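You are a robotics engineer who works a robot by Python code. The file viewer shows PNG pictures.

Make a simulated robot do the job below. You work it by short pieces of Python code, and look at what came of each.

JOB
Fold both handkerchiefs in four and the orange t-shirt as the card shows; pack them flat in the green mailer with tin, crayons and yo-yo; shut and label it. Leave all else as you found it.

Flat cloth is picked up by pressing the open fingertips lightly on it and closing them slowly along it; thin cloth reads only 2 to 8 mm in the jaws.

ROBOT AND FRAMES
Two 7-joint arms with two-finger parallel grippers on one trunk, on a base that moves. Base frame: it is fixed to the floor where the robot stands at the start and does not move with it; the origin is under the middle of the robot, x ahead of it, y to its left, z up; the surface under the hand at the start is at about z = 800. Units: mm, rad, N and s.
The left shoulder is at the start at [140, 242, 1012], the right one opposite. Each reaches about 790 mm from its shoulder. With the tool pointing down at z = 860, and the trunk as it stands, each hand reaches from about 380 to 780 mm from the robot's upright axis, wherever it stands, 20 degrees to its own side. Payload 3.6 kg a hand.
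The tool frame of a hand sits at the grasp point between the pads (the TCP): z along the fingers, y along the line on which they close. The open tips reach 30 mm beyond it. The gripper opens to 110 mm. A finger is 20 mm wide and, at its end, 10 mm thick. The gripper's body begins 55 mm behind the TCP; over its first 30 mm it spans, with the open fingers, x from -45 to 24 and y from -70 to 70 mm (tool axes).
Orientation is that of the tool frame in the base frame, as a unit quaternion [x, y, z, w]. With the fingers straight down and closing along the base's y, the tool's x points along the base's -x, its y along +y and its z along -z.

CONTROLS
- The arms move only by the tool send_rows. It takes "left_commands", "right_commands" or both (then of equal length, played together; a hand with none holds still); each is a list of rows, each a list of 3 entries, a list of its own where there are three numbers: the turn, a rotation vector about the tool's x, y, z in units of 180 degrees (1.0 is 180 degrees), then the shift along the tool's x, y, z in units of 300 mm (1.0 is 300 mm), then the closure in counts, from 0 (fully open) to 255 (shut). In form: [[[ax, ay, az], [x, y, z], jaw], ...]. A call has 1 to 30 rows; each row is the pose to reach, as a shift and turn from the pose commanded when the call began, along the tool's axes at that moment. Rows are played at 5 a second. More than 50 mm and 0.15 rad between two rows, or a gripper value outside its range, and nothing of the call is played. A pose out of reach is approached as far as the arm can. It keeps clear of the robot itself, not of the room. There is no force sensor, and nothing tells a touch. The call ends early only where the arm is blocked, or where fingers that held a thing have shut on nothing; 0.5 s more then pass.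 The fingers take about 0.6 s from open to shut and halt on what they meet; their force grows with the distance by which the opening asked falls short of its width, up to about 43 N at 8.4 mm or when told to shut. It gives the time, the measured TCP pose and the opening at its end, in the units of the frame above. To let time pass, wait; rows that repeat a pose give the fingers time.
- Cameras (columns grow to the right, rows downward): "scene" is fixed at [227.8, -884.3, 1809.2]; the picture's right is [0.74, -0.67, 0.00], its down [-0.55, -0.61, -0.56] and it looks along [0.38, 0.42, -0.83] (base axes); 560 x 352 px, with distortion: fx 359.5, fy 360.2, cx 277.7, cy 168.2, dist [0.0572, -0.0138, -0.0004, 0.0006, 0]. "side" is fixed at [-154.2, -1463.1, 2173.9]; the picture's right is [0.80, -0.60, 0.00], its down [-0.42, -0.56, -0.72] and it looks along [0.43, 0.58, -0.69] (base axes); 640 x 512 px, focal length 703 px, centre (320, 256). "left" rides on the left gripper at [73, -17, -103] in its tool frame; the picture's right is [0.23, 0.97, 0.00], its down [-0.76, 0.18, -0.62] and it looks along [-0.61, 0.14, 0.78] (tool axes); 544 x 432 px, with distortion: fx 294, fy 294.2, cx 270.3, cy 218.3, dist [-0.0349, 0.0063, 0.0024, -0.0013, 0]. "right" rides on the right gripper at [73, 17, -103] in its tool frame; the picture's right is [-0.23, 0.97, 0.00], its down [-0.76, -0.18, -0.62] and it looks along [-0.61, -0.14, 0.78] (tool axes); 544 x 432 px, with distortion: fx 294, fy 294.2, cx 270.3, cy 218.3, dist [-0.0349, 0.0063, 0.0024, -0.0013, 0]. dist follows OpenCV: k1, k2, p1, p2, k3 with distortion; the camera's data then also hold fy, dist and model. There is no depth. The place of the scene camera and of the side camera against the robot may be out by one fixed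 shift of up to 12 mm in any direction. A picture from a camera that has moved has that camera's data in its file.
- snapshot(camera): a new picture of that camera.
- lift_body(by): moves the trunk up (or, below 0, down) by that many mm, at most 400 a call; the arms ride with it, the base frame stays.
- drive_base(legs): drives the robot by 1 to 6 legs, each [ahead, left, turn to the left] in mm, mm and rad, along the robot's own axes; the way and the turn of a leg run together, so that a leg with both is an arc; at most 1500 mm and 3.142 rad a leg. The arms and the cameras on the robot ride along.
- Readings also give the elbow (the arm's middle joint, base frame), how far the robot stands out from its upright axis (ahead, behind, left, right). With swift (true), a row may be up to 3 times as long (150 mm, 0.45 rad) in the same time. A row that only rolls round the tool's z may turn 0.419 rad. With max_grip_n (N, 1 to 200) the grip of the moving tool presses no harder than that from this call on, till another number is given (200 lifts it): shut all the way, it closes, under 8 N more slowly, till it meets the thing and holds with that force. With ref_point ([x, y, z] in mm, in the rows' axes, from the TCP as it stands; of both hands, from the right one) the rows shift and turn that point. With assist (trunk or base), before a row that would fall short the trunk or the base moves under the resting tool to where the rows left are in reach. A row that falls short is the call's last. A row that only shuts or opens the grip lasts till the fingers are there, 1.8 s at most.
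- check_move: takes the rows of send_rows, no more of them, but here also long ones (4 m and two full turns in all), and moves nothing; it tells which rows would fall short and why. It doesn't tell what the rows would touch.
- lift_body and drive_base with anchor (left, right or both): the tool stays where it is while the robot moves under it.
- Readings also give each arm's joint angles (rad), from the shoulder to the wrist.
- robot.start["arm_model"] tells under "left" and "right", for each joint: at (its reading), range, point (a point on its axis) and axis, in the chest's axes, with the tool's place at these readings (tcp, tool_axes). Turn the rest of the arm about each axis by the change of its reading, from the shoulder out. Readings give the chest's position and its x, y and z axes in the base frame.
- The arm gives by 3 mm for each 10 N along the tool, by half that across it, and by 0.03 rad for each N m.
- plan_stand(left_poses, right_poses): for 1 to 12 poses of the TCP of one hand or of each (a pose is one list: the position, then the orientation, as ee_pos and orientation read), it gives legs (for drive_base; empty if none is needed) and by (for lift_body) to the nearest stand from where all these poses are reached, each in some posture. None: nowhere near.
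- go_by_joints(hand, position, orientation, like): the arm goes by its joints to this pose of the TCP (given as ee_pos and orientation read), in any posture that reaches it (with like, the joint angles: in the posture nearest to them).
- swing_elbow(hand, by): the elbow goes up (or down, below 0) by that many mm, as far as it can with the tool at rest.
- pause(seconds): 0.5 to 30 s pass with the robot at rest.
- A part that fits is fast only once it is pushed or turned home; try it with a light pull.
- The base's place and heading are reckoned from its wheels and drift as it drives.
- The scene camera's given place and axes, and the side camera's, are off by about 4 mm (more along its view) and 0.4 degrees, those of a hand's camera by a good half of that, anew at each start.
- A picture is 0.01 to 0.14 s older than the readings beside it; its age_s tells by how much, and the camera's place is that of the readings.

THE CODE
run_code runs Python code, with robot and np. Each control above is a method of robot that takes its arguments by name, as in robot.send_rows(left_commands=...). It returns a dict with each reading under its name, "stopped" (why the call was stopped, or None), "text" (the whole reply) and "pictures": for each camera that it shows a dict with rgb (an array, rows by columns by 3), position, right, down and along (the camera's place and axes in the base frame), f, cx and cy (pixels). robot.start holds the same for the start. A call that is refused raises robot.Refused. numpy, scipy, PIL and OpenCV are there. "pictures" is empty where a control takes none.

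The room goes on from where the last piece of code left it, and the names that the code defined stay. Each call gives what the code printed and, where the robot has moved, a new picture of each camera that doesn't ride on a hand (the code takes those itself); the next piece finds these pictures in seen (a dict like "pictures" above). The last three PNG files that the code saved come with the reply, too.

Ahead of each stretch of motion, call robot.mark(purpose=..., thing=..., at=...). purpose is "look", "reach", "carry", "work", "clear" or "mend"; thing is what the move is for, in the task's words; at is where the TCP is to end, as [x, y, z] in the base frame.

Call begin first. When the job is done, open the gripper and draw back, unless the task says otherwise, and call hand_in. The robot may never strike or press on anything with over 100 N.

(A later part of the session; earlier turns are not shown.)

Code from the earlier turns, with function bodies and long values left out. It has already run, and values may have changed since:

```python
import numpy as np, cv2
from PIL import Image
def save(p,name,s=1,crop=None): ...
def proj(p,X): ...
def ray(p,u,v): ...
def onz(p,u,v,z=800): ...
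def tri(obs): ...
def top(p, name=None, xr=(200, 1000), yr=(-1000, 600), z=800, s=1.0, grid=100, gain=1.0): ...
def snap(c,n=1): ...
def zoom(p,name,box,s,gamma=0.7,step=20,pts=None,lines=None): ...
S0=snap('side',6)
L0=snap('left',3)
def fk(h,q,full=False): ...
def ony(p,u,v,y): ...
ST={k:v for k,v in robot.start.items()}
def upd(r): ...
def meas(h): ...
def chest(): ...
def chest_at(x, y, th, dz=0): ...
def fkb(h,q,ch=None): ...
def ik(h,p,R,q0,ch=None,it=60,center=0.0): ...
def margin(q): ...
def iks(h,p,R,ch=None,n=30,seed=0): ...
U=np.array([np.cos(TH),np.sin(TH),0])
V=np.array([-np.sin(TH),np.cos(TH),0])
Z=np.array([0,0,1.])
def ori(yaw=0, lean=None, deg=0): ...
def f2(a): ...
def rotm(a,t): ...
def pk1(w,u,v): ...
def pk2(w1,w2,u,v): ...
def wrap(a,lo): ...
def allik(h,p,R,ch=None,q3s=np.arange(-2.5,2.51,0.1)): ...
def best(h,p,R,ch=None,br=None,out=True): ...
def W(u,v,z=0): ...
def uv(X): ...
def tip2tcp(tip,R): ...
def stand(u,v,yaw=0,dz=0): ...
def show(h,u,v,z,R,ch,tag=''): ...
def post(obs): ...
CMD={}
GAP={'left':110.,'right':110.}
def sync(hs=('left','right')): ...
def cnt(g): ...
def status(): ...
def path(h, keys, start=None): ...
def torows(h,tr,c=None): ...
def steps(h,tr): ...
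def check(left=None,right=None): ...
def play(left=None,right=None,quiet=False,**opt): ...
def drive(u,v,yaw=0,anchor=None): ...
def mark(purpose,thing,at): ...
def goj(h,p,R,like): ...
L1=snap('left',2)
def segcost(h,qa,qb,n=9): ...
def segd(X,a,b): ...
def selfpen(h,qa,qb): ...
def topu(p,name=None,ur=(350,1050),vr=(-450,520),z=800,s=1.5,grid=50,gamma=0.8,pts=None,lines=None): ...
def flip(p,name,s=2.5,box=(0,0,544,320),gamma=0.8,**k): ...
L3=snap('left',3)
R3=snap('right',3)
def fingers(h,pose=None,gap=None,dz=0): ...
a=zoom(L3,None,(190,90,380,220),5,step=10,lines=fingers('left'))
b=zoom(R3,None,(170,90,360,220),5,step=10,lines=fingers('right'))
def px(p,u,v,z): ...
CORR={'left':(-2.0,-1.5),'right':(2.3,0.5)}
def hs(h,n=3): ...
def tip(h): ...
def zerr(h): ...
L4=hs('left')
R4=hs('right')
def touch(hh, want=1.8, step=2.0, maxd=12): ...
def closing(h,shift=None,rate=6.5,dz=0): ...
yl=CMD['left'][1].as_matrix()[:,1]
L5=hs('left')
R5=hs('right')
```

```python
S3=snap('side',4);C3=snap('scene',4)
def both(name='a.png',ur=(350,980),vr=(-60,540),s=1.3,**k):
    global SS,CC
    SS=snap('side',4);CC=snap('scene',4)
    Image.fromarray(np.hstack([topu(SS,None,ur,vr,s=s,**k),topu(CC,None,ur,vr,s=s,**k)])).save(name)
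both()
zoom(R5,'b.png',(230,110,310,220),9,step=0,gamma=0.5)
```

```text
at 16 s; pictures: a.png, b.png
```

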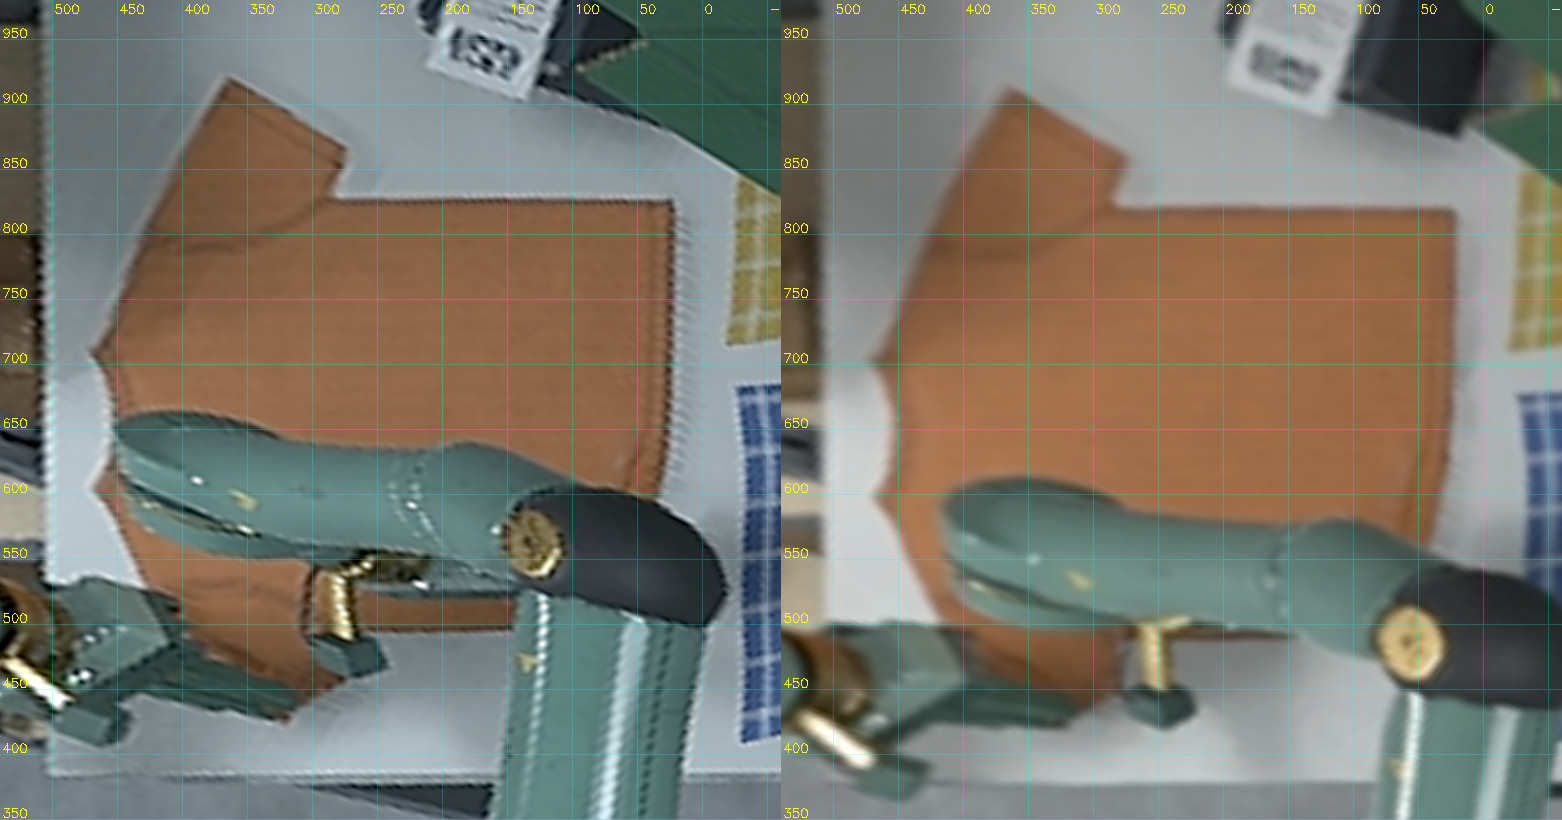

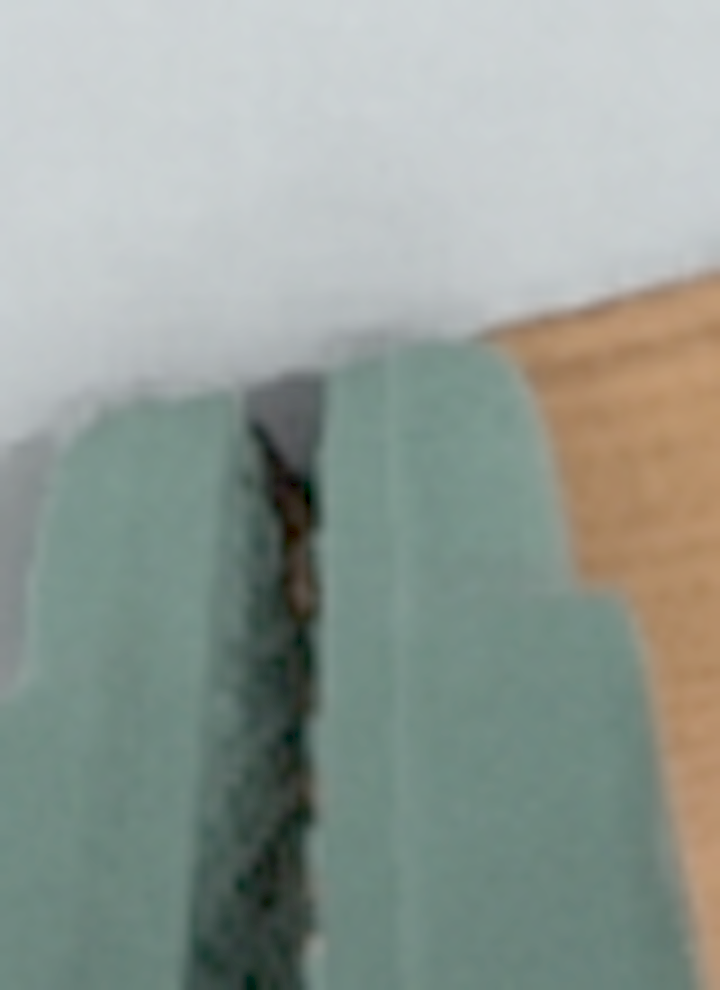

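```python
tl=path('left',[(W(452,314,858),ori(22),None,4),(W(500,316,900),ori(10),None,3),(W(552,318,912),ori(0,U,5),None,3)])
tr=path('right',[(W(503,65,828),ori(0),None,4),(W(523,64,847),ori(0,U,4),None,3),(W(547,63,853),ori(0,U,10),None,3)])
check(tl,tr)
mark('work','orange t-shirt',tl[-1][0])
play(tl,tr)
L6=hs('left');R6=hs('right')
Image.fromarray(np.vstack([flip(L6,None,2),flip(R6,None,2)])).save('a.png')
def side(name='b.png',box=(100,90,340,250),s=5):
    global SS
    SS=snap('side',4); return zoom(SS,name,box,s,step=0)
side()
```

```text
left 10 rows, max step [23.6, 0.07]
right 10 rows, max step [10.64, 0.03]
every row is in reach
l uv [554.6 317.5 942.5] tip [552.1 317.6 912.6] err [ 0.  -0.5  0.6] 0.003 gap 4.3 q [2.32, 0.67, -1.76, 1.64, 2.65, -2.05, 1.64] el [ 378.9  533.1 1109.1]
r uv [552.9  63.5 882. ] tip [547.8  63.7 852.4] err [ 0.7  0.5 -0.5] 0.008 gap 4.0 q [2.14, 0.3, -1.7, 1.45, -1.83, 1.95, -2.65] el [ 436.9 -186.6 1074.9]
base [ -5.2 117.3] 0.5 chest [ 118.   119.5 1017.8] t 18.7 stopped None
at 19 s; pictures: scene, side, a.png, b.png
```

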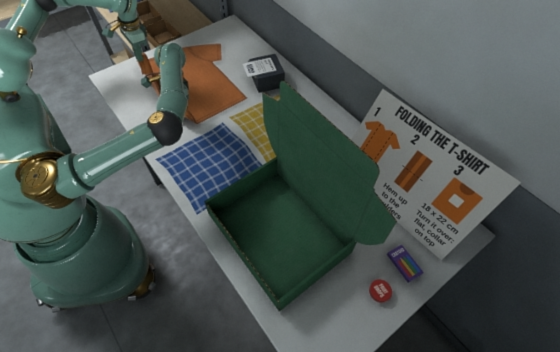

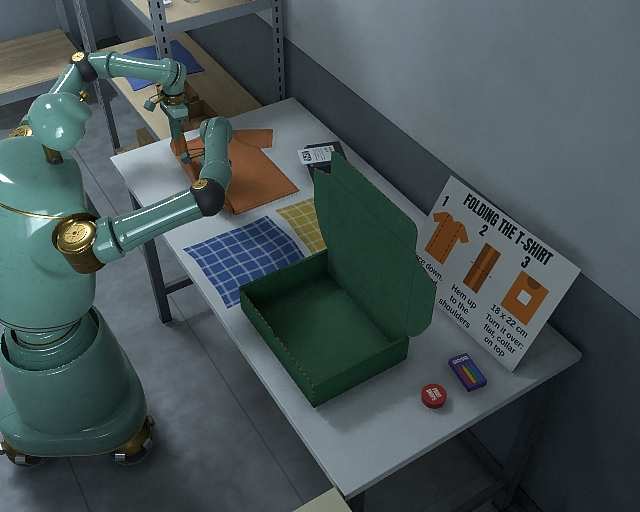

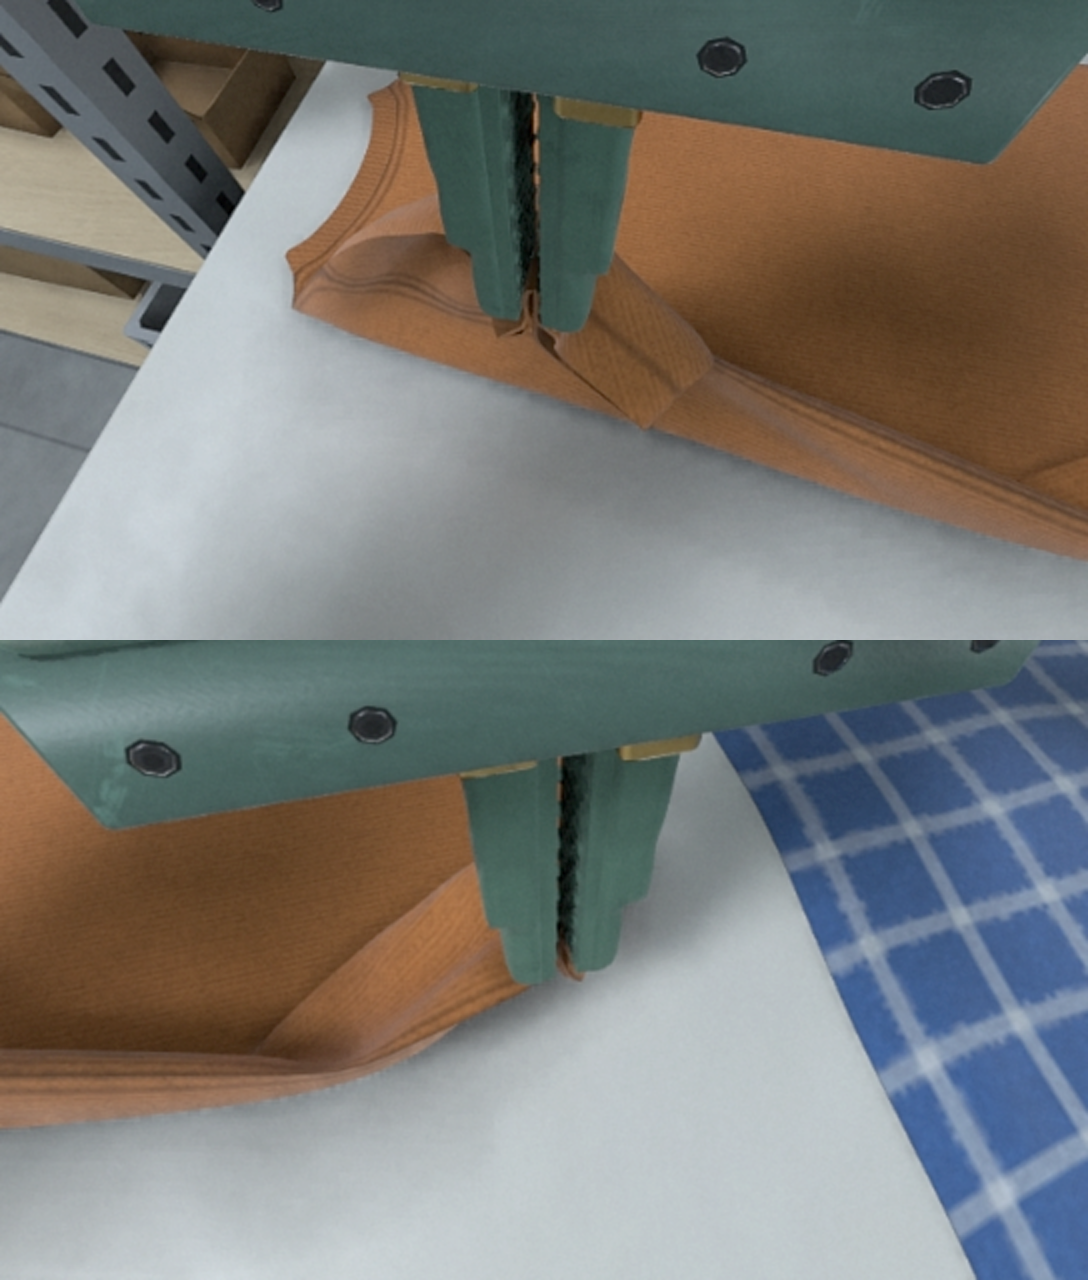

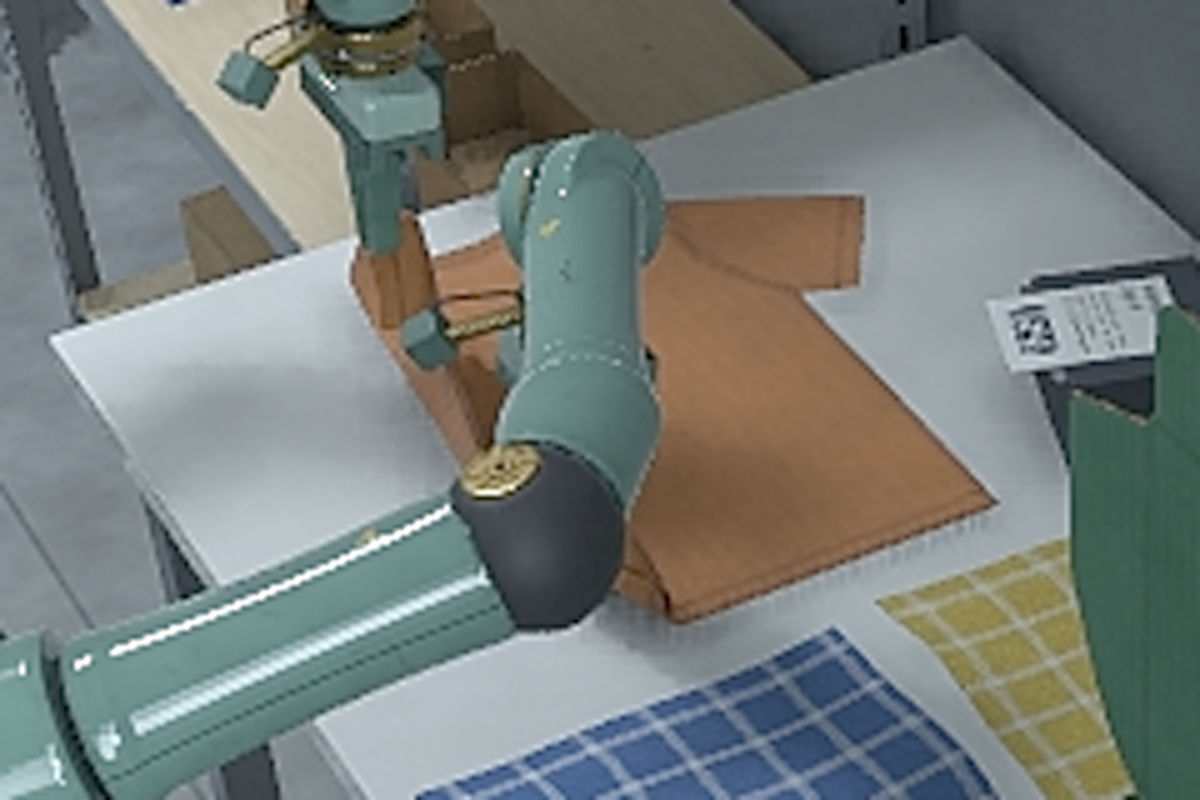

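```python
def maxlean(h,u,v,z,yaw,dirv,ch,br,m=0.08):
    last=None
    for a in range(0,80,5):
        R=ori(yaw,dirv,a); s=[o for o in allik(h,tip2tcp(W(u,v,z),R),R,ch,np.arange(-2.5,0,0.1)) if np.sign(o[0][5])==br and margin(o[0])>m]
        if s: o=max(s,key=lambda o:margin(o[0])); last=(a,f2(o[0]),np.round(uv(o[1])).tolist())
    return last
for st in [(110,120,0,0),(125,120,0,0),(125,40,0,0),(125,200,0,0),(125,120,0,100),(125,40,0,100)]:
    ch=stand(*st); print(st)
    for yaw in (0,-20): print('  R',yaw,maxlean('right',600,63,820,yaw,U,ch,1))
    print('  L',maxlean('left',662,318,825,-20,U,ch,-1))
both()
```

```text
(110, 120, 0, 0)
  R 0 (60, [2.05, -0.09, -2.4, 0.78, -1.37, 2.7, 2.62], [559.0, -77.0, 1033.0])
  R -20 (50, [2.03, 0.09, -2.0, 1.01, -1.52, 2.41, -2.86], [562.0, -126.0, 1034.0])
  L (45, [2.17, 0.22, -2.4, 0.89, -2.71, -2.47, 1.03], [558.0, 410.0, 1069.0])
(125, 120, 0, 0)
  R 0 (65, [2.03, -0.08, -2.4, 0.81, -1.4, 2.78, 2.57], [575.0, -80.0, 1027.0])
  R -20 (65, [2.03, -0.08, -2.4, 0.81, -1.4, 2.78, 2.92], [575.0, -80.0, 1027.0])
  L (50, [2.12, 0.26, -2.3, 0.9, -2.62, -2.65, 1.22], [574.0, 419.0, 1054.0])
(125, 40, 0, 0)
  R 0 (55, [2.07, -0.26, -2.4, 0.71, -1.12, 2.5, 2.87], [562.0, -104.0, 1036.0])
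  R -20 (50, [1.96, -0.11, -1.9, 0.85, -1.56, 2.44, -2.78], [572.0, -143.0, 1016.0])
  L (50, [2.15, 0.38, -2.4, 0.91, -2.63, -2.7, 1.11], [563.0, 377.0, 1060.0])
(125, 200, 0, 0)
  R 0 (65, [2.09, 0.13, -2.4, 1.01, -1.45, 2.69, 2.57], [575.0, -64.0, 1044.0])
  R -20 (65, [2.09, 0.13, -2.4, 1.01, -1.45, 2.69, 2.92], [575.0, -64.0, 1044.0])
  L (50, [2.08, 0.07, -2.3, 0.78, -2.51, -2.64, 1.3], [580.0, 440.0, 1045.0])
(125, 120, 0, 100)
  R 0 (60, [1.8, -0.09, -2.3, 0.67, -1.43, 2.51, 2.75], [570.0, -73.0, 1058.0])
  R -20 (50, [1.83, 0.08, -2.0, 0.98, -1.53, 2.21, -2.78], [575.0, -122.0, 1072.0])
  L (35, [1.73, 0.48, -1.6, 1.17, 2.76, -2.38, 1.28], [554.0, 480.0, 1057.0])
(125, 40, 0, 100)
  R 0 (50, [1.57, -0.17, -1.4, 0.63, -2.48, 2.74, 2.87], [551.0, -121.0, 1013.0])
  R -20 (50, [1.76, -0.2, -2.0, 0.63, -1.58, 2.34, -2.87], [561.0, -116.0, 1055.0])
  L (35, [1.73, 0.64, -1.6, 1.18, 2.76, -2.45, 1.18], [533.0, 443.0, 1061.0])
at 19 s; pictures: a.png
```

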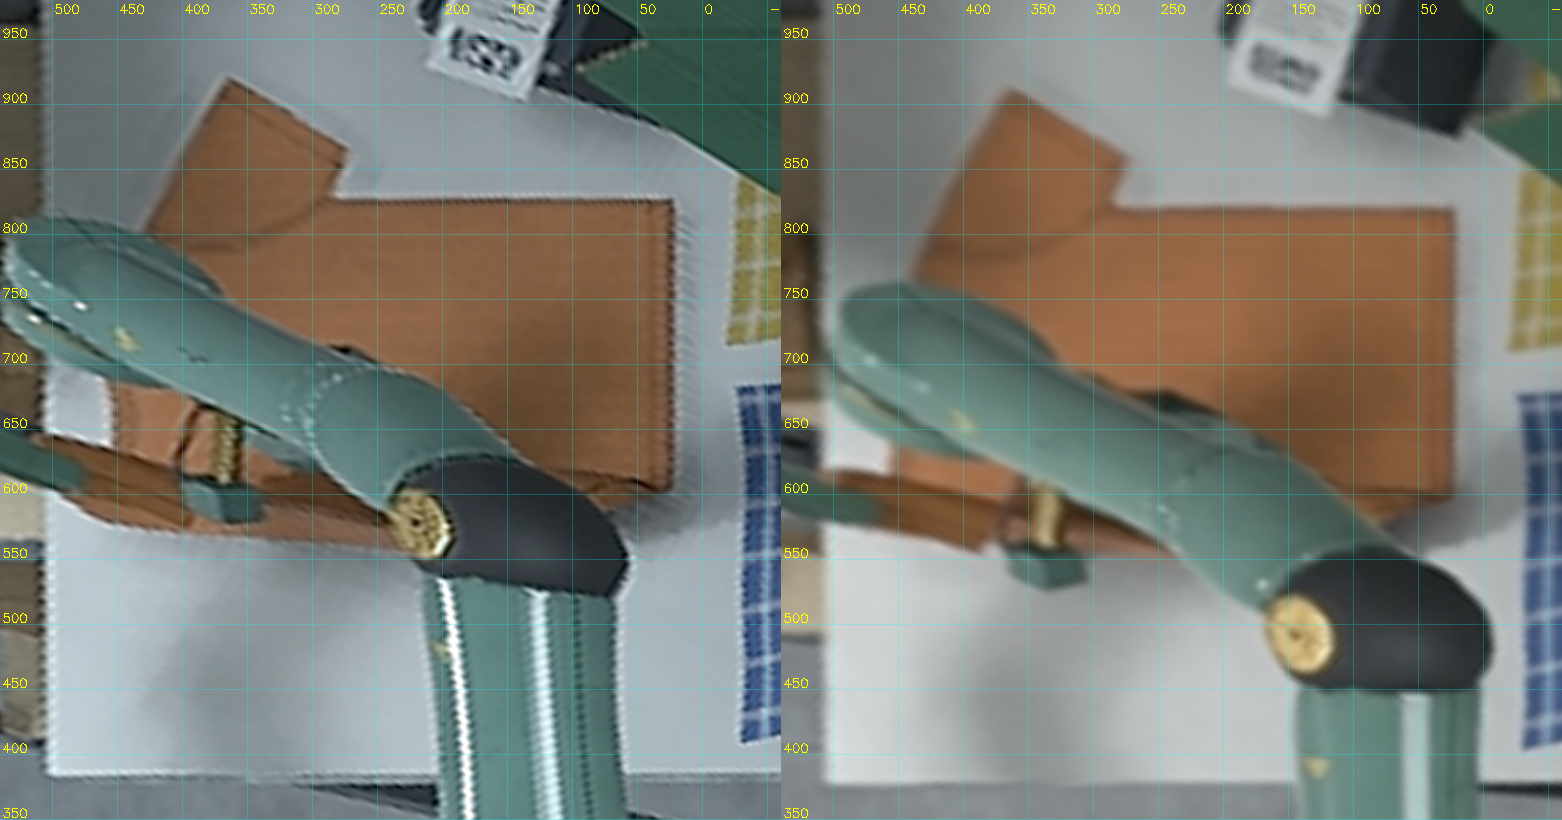

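```python
mark('work','orange t-shirt',CMD['left'][0])
drive(118,135,anchor='both')
tl=path('left',[(W(610,322,895),ori(-8,U,20),None,4),(W(655,325,858),ori(-15,U,30),None,3),(W(672,326,832),ori(-18,U,35),None,3)])
tr=path('right',[(W(575,58,850),ori(-8,U,28),None,4),(W(595,52,840),ori(-16,U,42),None,3),(W(606,48,830),ori(-22,U,50),None,3)])
check(tl,tr)
```

```text
l uv [554.7 317.8 943. ] tip [552.2 317.8 913.1] err [0. 0. 0.] 0.0 gap 4.3 q [2.46, 0.84, -1.77, 2.15, 2.68, -1.92, 1.9] el [ 463.6  586.5 1125.9]
r uv [552.8  62.8 882.5] tip [547.6  62.8 853. ] err [0. 0. 0.] 0.0 gap 4.0 q [2.09, 0.47, -1.57, 2.0, -1.84, 1.93, -2.24] el [ 543.4 -223.4 1064. ]
base [116.7 135.3] -0.7 chest [ 241.4  134.6 1018.7] t 22.3 stopped None
left 10 rows, max step [23.43, 0.07]
right 10 rows, max step [10.69, 0.09]
left hand would fall short: row 4, 5, 6, 7, 8, 9, 10 (row 4: joint 5 at its end (1 is at the shoulder); short by 8.0 mm and 0.052 rad; another posture of the arm reaches the last pose; with assist the robot looks for a place from which the rows are in reach)
at 23 s; pictures: scene, side
```

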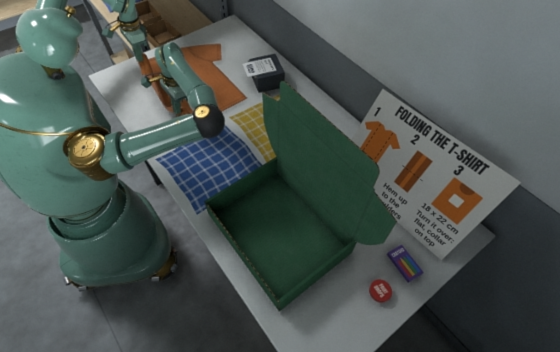

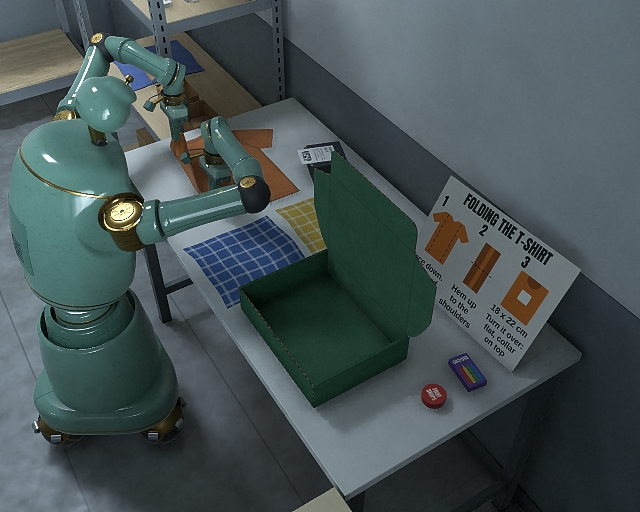

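```python
def feas(h,tr,br,ch=None):
    for a in tr:
        s=[o for o in allik(h,a[0],a[1],ch,np.arange(-2.5,0,0.1)) if np.sign(o[0][5])==br]
        print(np.round(uv(a[0])).tolist(),[round(float(o[0][2]),1) for o in s], (f2(max(s,key=lambda o:margin(o[0]))[0]),np.round(uv(max(s,key=lambda o:margin(o[0]))[1])).tolist()) if s else '')
feas('left',tl,-1)
for l1,l2,l3 in [(10,20,32),(8,15,28),(5,12,22)]:
    tl=path('left',[(W(610,322,895),ori(-8,U,l1),None,4),(W(655,325,858),ori(-15,U,l2),None,3),(W(672,326,832),ori(-18,U,l3),None,3)]); check(tl,tr)
```

```text
[571.0, 319.0, 941.0] [-2.4, -2.3, -2.2, -2.1, -2.0, -1.9, -1.8, -1.7, -1.6, -1.5, -1.4, -1.3] ([2.52, 0.79, -1.9, 2.05, 2.73, -1.87, 1.73], [466.0, 576.0, 1141.0])
[587.0, 320.0, 937.0] [-2.3, -2.2, -2.1, -2.0, -1.9, -1.8, -1.7, -1.6, -1.5] ([2.47, 0.75, -1.9, 1.94, 2.78, -1.93, 1.66], [478.0, 568.0, 1134.0])
[604.0, 321.0, 930.0] [-2.1, -2.0, -1.9, -1.8, -1.7] ([2.41, 0.71, -1.9, 1.83, 2.84, -1.99, 1.6], [490.0, 558.0, 1126.0])
[620.0, 322.0, 923.0] [] 
[638.0, 323.0, 912.0] [] 
[656.0, 324.0, 897.0] [] 
[670.0, 325.0, 884.0] [] 
[679.0, 325.0, 874.0] [] 
[685.0, 326.0, 865.0] [] 
[689.0, 326.0, 857.0] [] 
left 10 rows, max step [23.34, 0.07]
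right 10 rows, max step [10.69, 0.09]
left hand would fall short: row 9, 10 (row 9: joint 5 at its end (1 is at the shoulder); short by 12.0 mm and 0.087 rad; another posture of the arm reaches the last pose; with assist the robot looks for a place from which the rows are in reach)
left 10 rows, max step [22.82, 0.08]
right 10 rows, max step [10.69, 0.09]
left hand would fall short: row 10 (row 10: joint 5 at its end (1 is at the shoulder); short by 7.0 mm and 0.052 rad; another posture of the arm reaches the last pose; with assist the robot looks for a place from which the rows are in reach)
left 10 rows, max step [22.79, 0.06]
right 10 rows, max step [10.69, 0.09]
every row is in reach
at 23 s; pictures: scene, side
```

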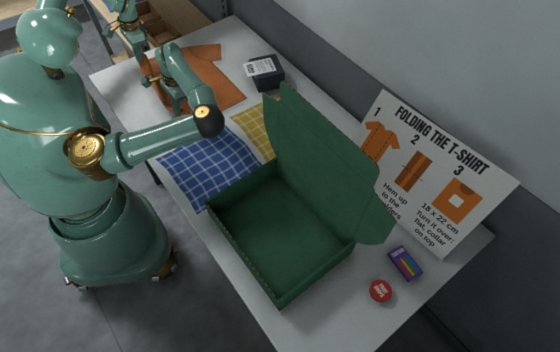

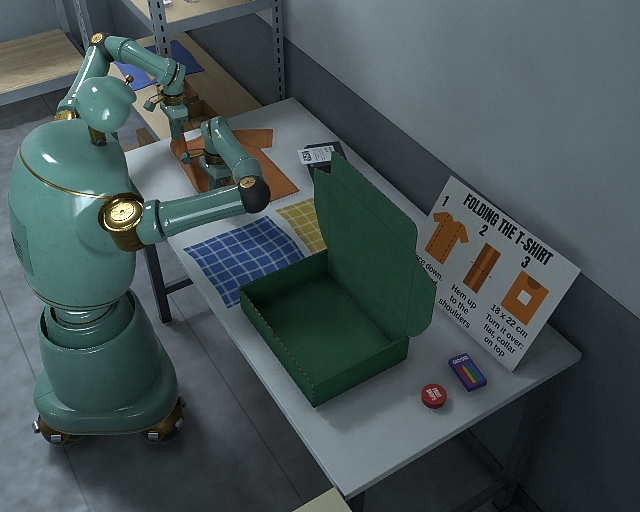

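```python
a=zoom(L6,None,(400,160,544,330),5,step=10); b=zoom(L1,None,(400,100,544,270),5,step=10)
Image.fromarray(np.hstack([a,b])).save('a.png')
zoom(S0,'b.png',(130,0,210,100),8,step=10)
```

```text
at 23 s; pictures: a.png, b.png
```

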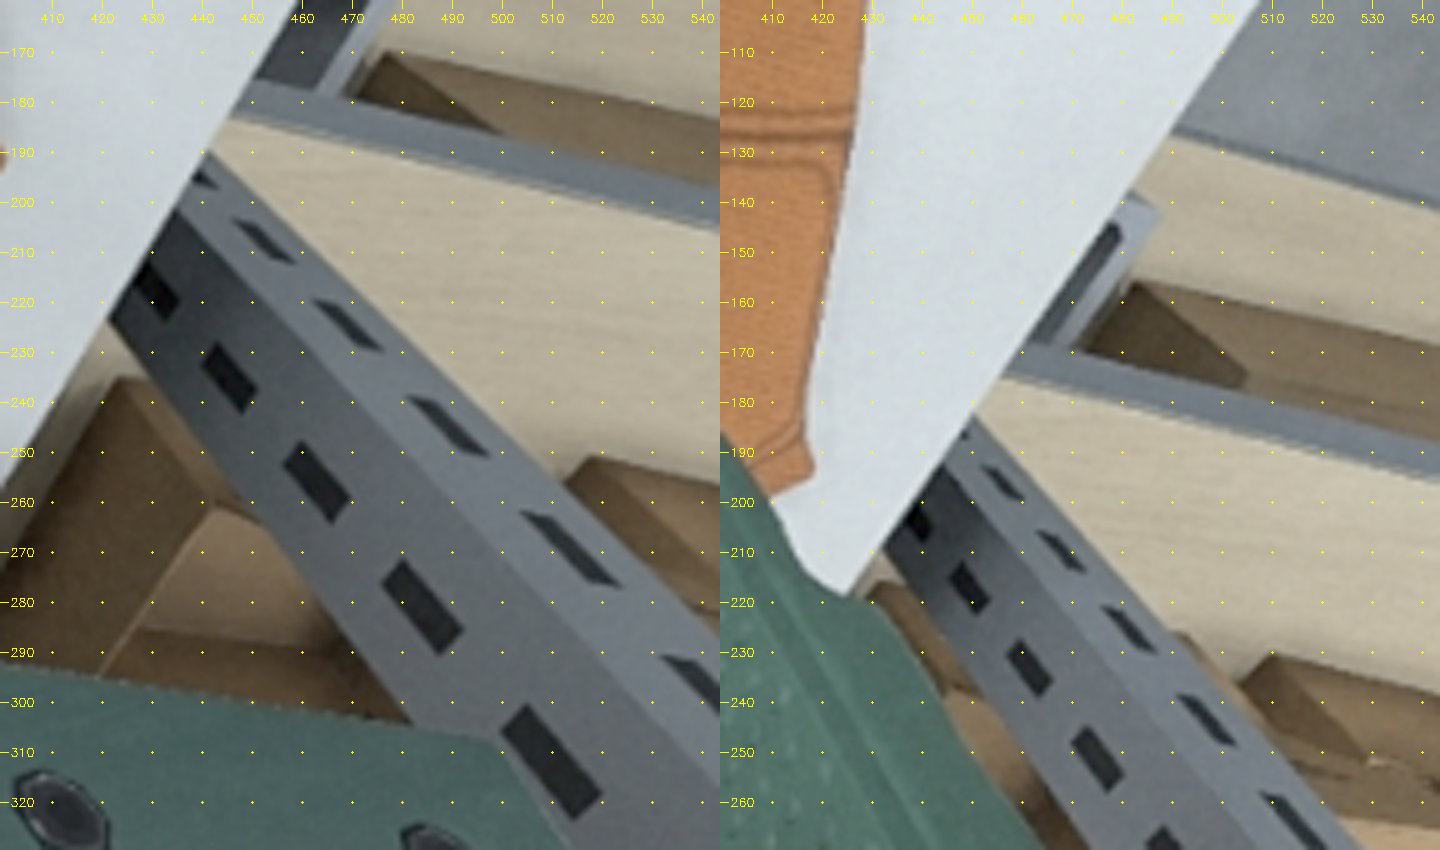

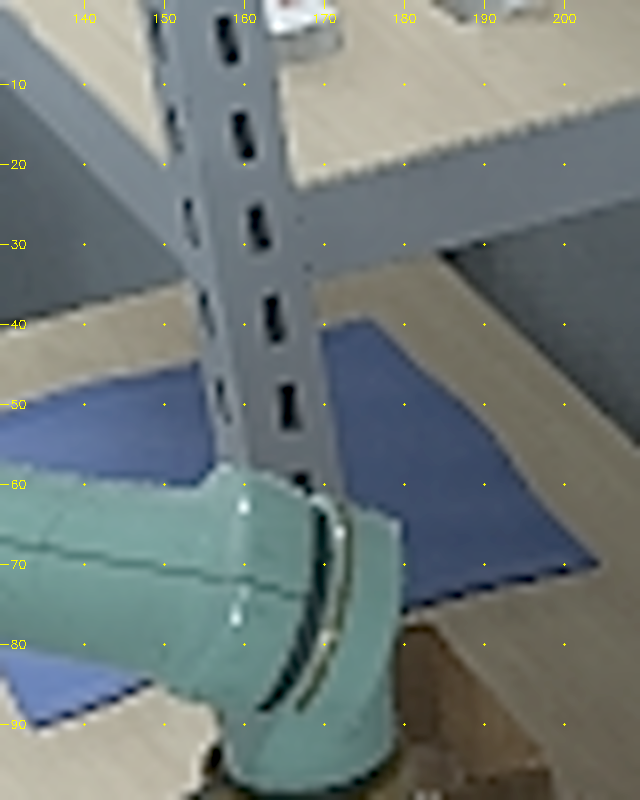

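```python
for obs in ([(L6,500,274),(L1,490,240),(S0,158.5,48)],[(L6,500,274),(S0,158.5,48)],[(L6,462,279),(L1,455,256),(S0,170,48)]):
    pp=post(obs);print(uv([*pp,0]))
def postclear(h,tr,br,pt=(625,530)):
    for a in tr:
        s=[o for o in allik(h,a[0],a[1],None,np.arange(-2.5,0,0.1)) if np.sign(o[0][5])==br]; ds=[]
        for q,el in s:
            T,A,ps,ax=fkb(h,q); P2=uv(ps)[:,:2]; ds.append(round(min(segd(np.array(pt),P2[3],P2[5]),segd(np.array(pt),P2[1],P2[3]))))
        print(np.round(uv(a[0])).tolist(),(min(ds),max(ds)) if ds else None)
postclear('left',tl,-1)
```

```text
[642.1 593.2   0. ]
[633.4 566.6   0. ]
[666.1 552.8   0. ]
[569.0, 319.0, 941.0] (103, 160)
[583.0, 320.0, 937.0] (98, 151)
[598.0, 321.0, 932.0] (92, 153)
[613.0, 322.0, 925.0] (86, 145)
[630.0, 323.0, 914.0] (79, 133)
[648.0, 324.0, 900.0] (73, 123)
[661.0, 325.0, 887.0] (68, 117)
[671.0, 326.0, 877.0] (65, 102)
[679.0, 326.0, 868.0] (64, 84)
[683.0, 326.0, 860.0] (65, 78)
at 23 s; pictures: none, as the robot has not moved
```

```python
mark('work','orange t-shirt',tl[-1][0])
play(tl,tr)
def hands(name='a.png',s=2,box=(0,0,544,320)):
    global LL,RR
    LL=hs('left');RR=hs('right'); Image.fromarray(np.vstack([flip(LL,None,s,box),flip(RR,None,s,box)])).save(name)
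hands(); both('b.png')
```

```text
l uv [683.  325.7 860. ] tip [671.9 325.6 832.2] err [-0.2 -0.3  0.2] 0.006 gap 4.3 q [2.1, 0.57, -1.79, 1.41, 2.78, -2.16, 1.27] el [ 537.   517.7 1058. ]
r uv [629.5  48.1 848.6] tip [606.5  48.1 829.3] err [ 0.5  0.1 -0.7] 0.002 gap 4.0 q [2.02, 0.2, -1.92, 1.11, -1.62, 2.46, -2.83] el [ 567.6 -144.1 1034.8]
base [116.7 135.3] -0.7 chest [ 241.6  134.8 1018.7] t 25.5 stopped None
at 26 s; pictures: scene, side, a.png, b.png
```

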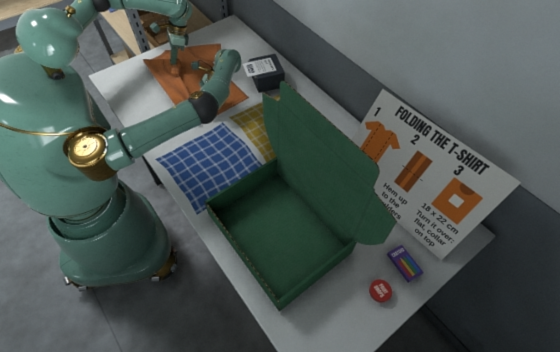

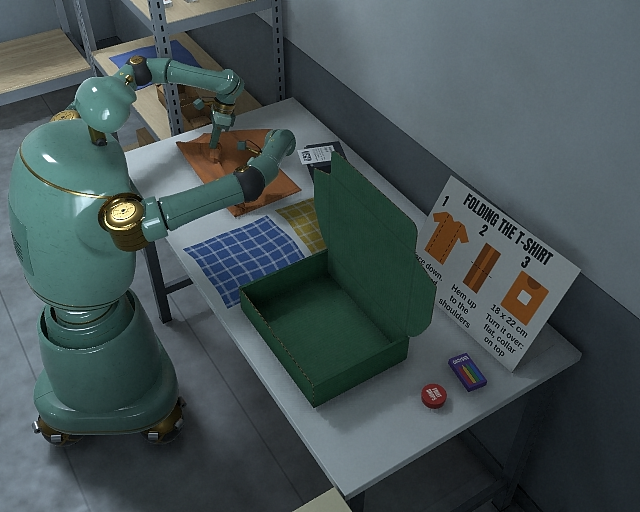

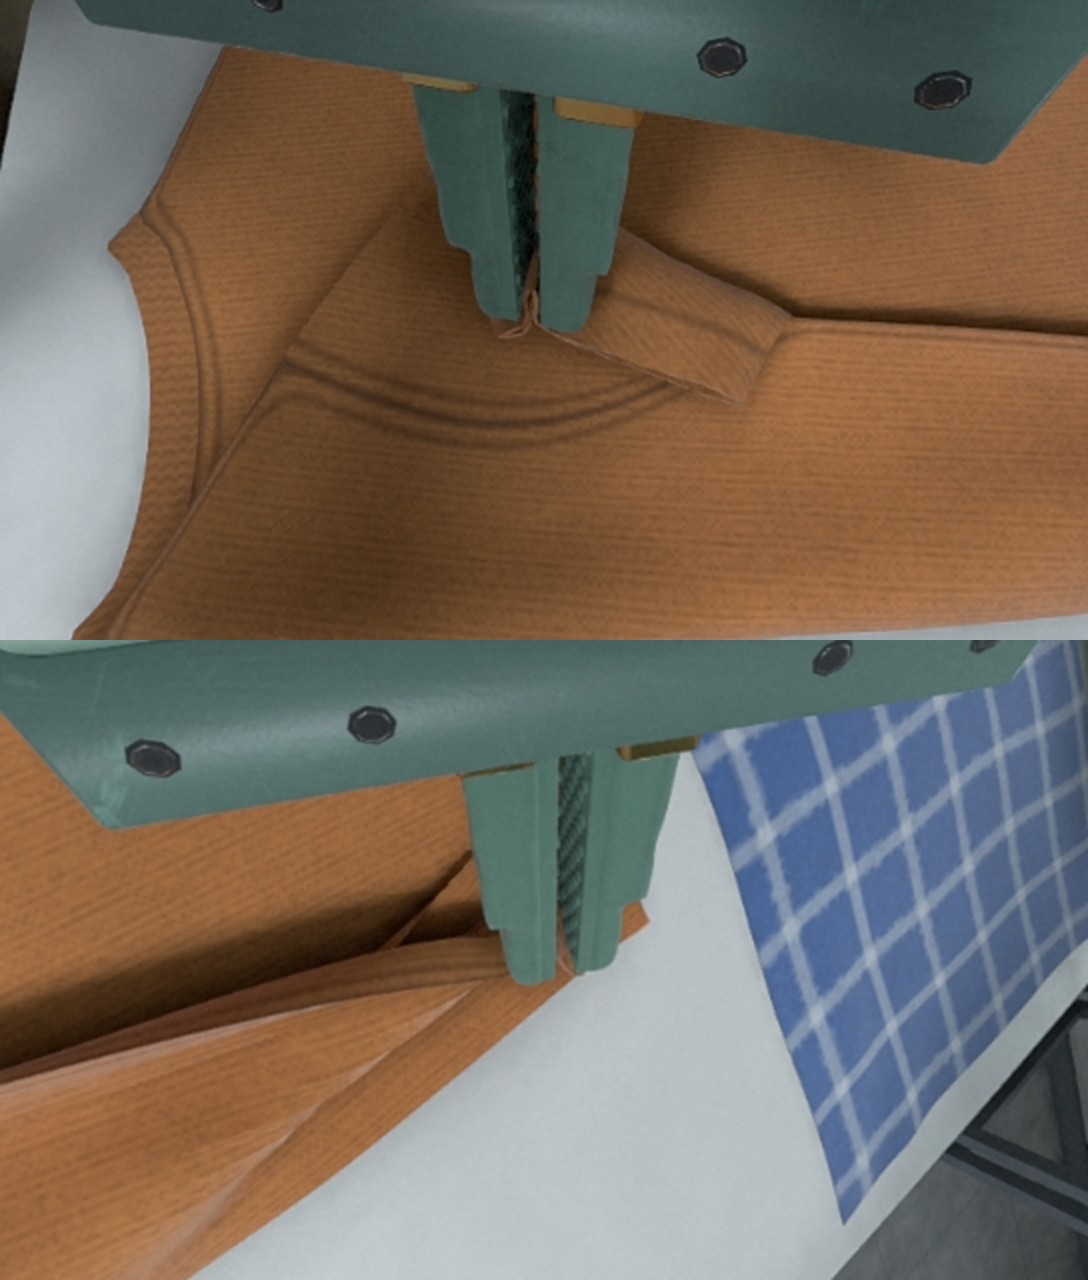

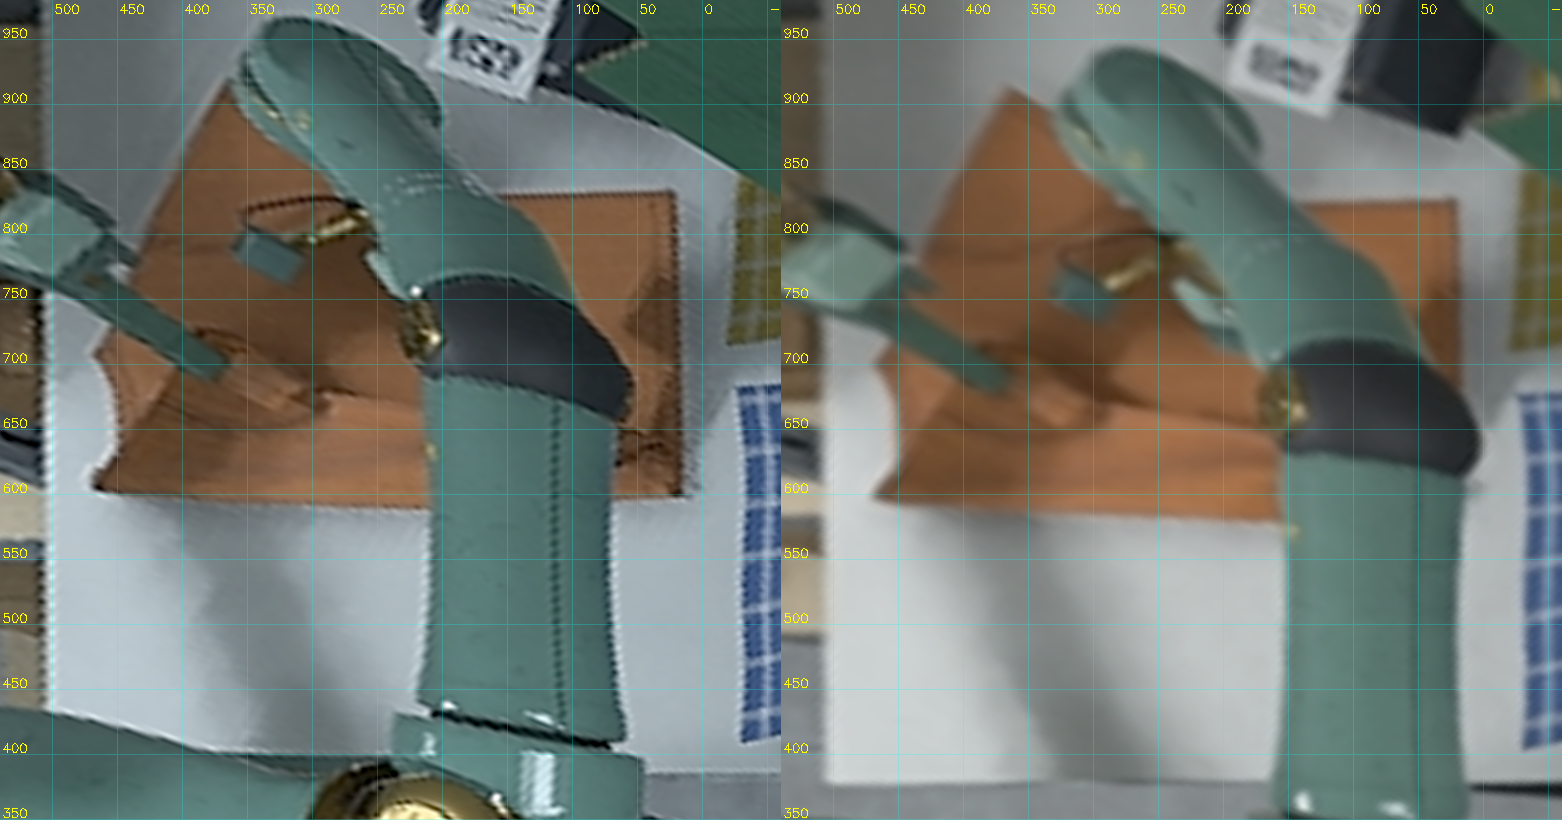

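```python
a=topu(LL,None,ur=(520,800),vr=(150,500),s=2.4,grid=20,z=808);b=topu(RR,None,ur=(520,800),vr=(-30,300),s=2.4,grid=20,z=804)
Image.fromarray(np.hstack([a,b])).save('a.png'); side(box=(160,110,320,230),s=8);
```

```text
at 26 s; pictures: a.png, b.png
```

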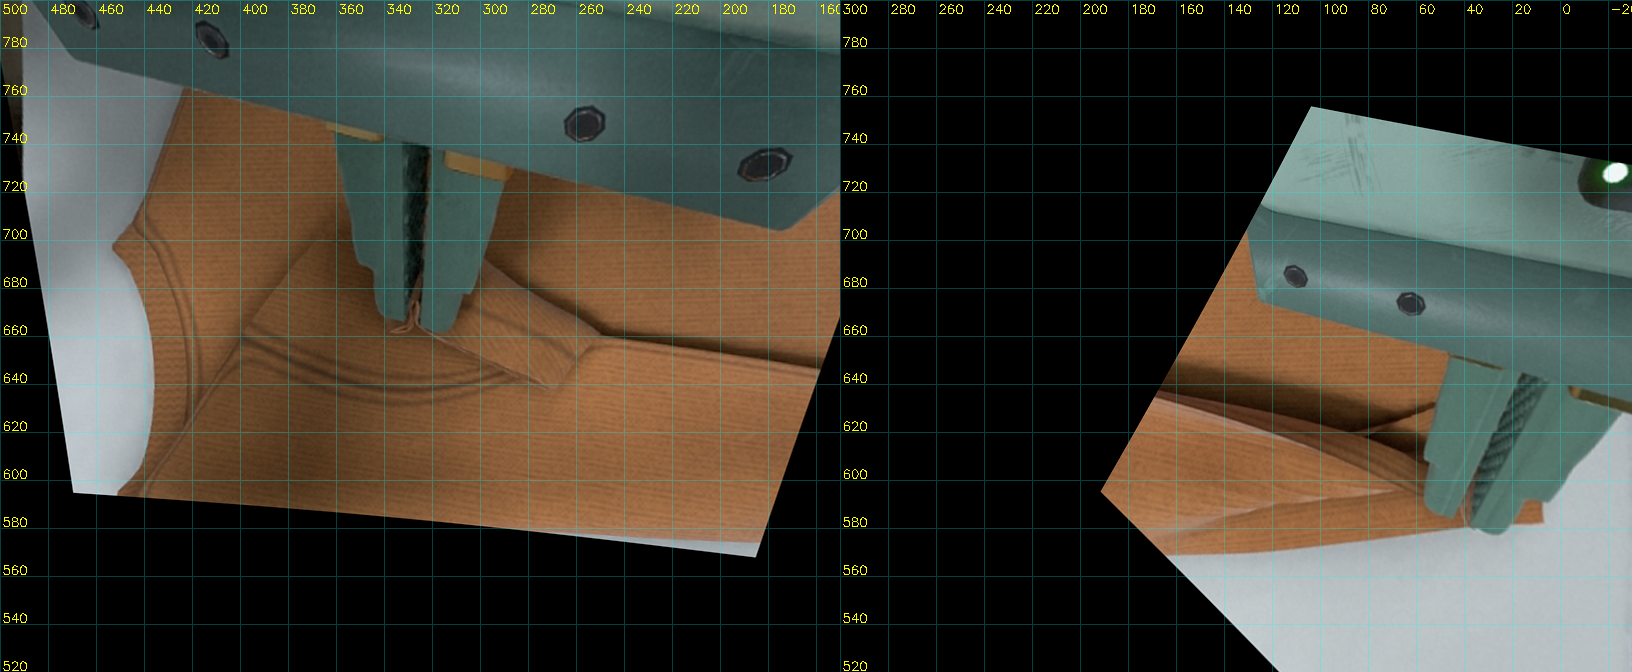

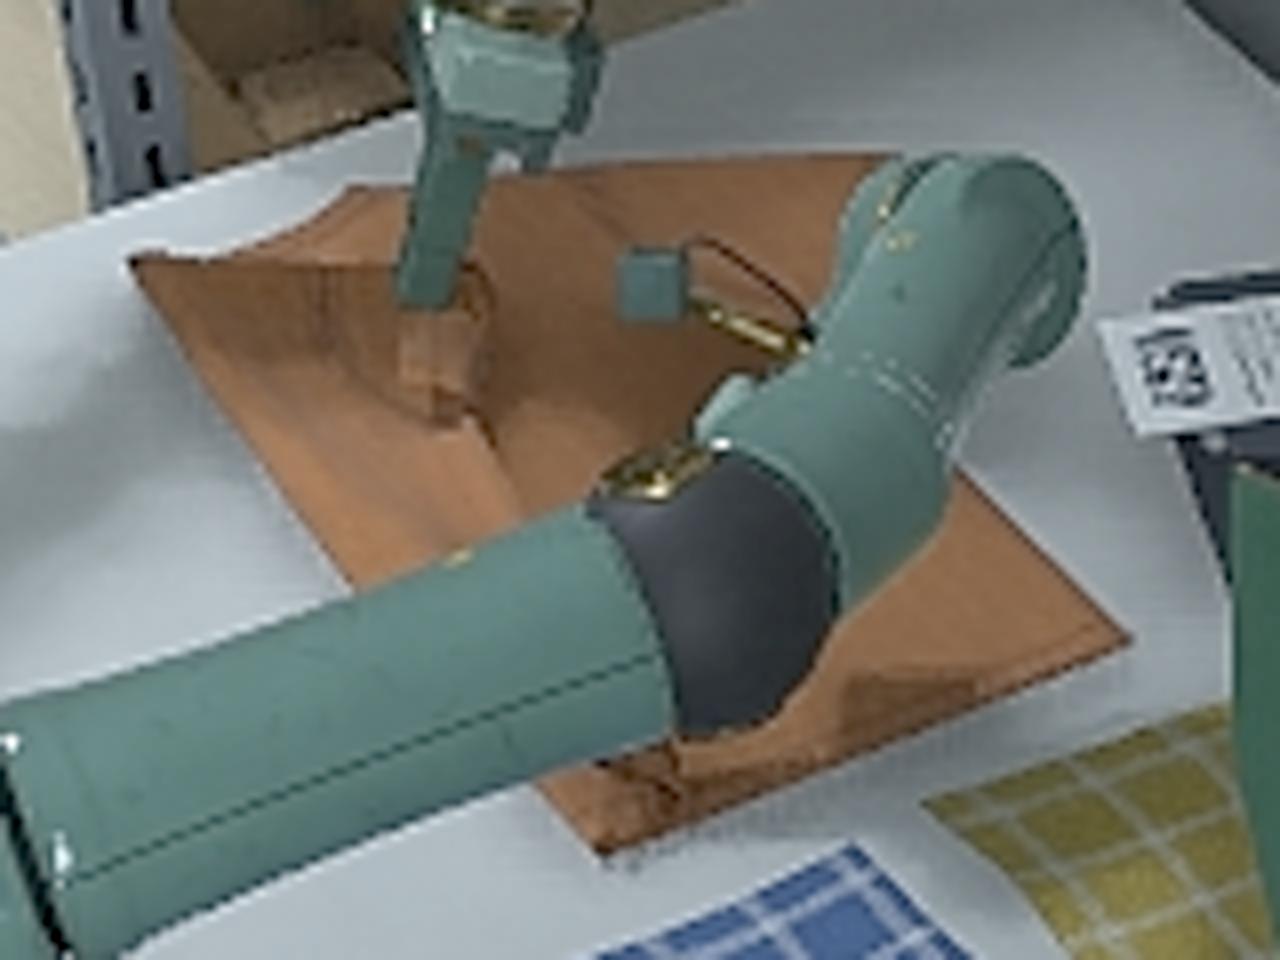

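```python
tl=path('left',[(W(615,322,878),ori(-10,U,10),None,3),(W(550,320,900),ori(0,U,5),None,3),(W(505,318,880),ori(0,U,5),None,3),(W(535,320,878),ori(-3,U,8),None,2),(W(590,324,862),ori(-10,U,15),None,3),(W(628,326,835),ori(-16,U,22),None,3)])
tr=path('right',[(W(580,52,852),ori(-18,U,42),None,3),(W(548,56,858),ori(-14,U,32),None,3),(W(520,58,842),ori(-12,U,28),None,3),(W(535,56,843),ori(-14,U,35),None,2),(W(562,51,838),ori(-20,U,46),None,3),(W(580,46,828),ori(-24,U,54),None,3)])
check(tl,tr); postclear('left',tl[::3],-1,(635,560))
```

```text
left 17 rows, max step [27.72, 0.08]
right 17 rows, max step [13.99, 0.07]
every row is in reach
[663.0, 325.0, 879.0] (93, 123)
[597.0, 321.0, 918.0] (110, 173)
[533.0, 319.0, 925.0] (134, 198)
[519.0, 319.0, 909.0] (134, 197)
[579.0, 323.0, 898.0] (112, 167)
[627.0, 326.0, 874.0] (96, 124)
at 26 s; pictures: scene, side
```

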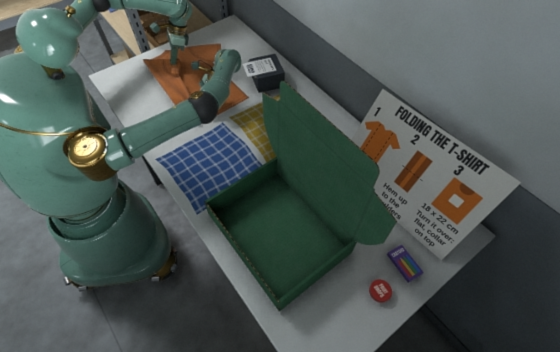

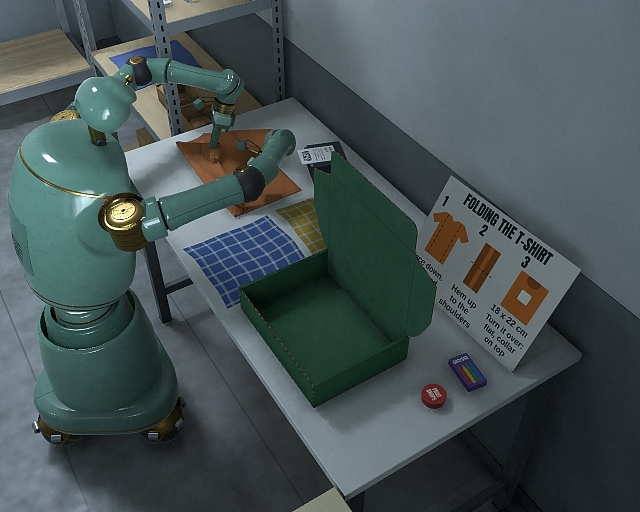

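```python
mark('mend','orange t-shirt',tl[-1][0])
play(tl,tr)
hands(); both('b.png')
a=topu(LL,None,ur=(520,800),vr=(150,500),s=2.4,grid=20,z=808);b=topu(RR,None,ur=(520,800),vr=(-30,300),s=2.4,grid=20,z=804)
Image.fromarray(np.hstack([a,b])).save('c.png')
```

```text
l uv [639.7 326.1 862.3] tip [628.4 326.1 834.5] err [ 0.5  0.1 -0.5] 0.004 gap 4.3 q [2.15, 0.66, -1.83, 1.64, 2.77, -2.06, 1.37] el [ 520.6  543.4 1067.9]
r uv [604.7  46.1 845.1] tip [580.4  46.  827.4] err [ 0.4  0.1 -0.5] 0.003 gap 4.0 q [1.99, 0.25, -1.9, 1.22, -1.58, 2.43, -2.71] el [ 566.1 -159.3 1026.8]
base [116.7 135.3] -0.7 chest [ 241.6  134.8 1018.7] t 29.8 stopped None
at 30 s; pictures: scene, side, a.png, b.png, c.png
```

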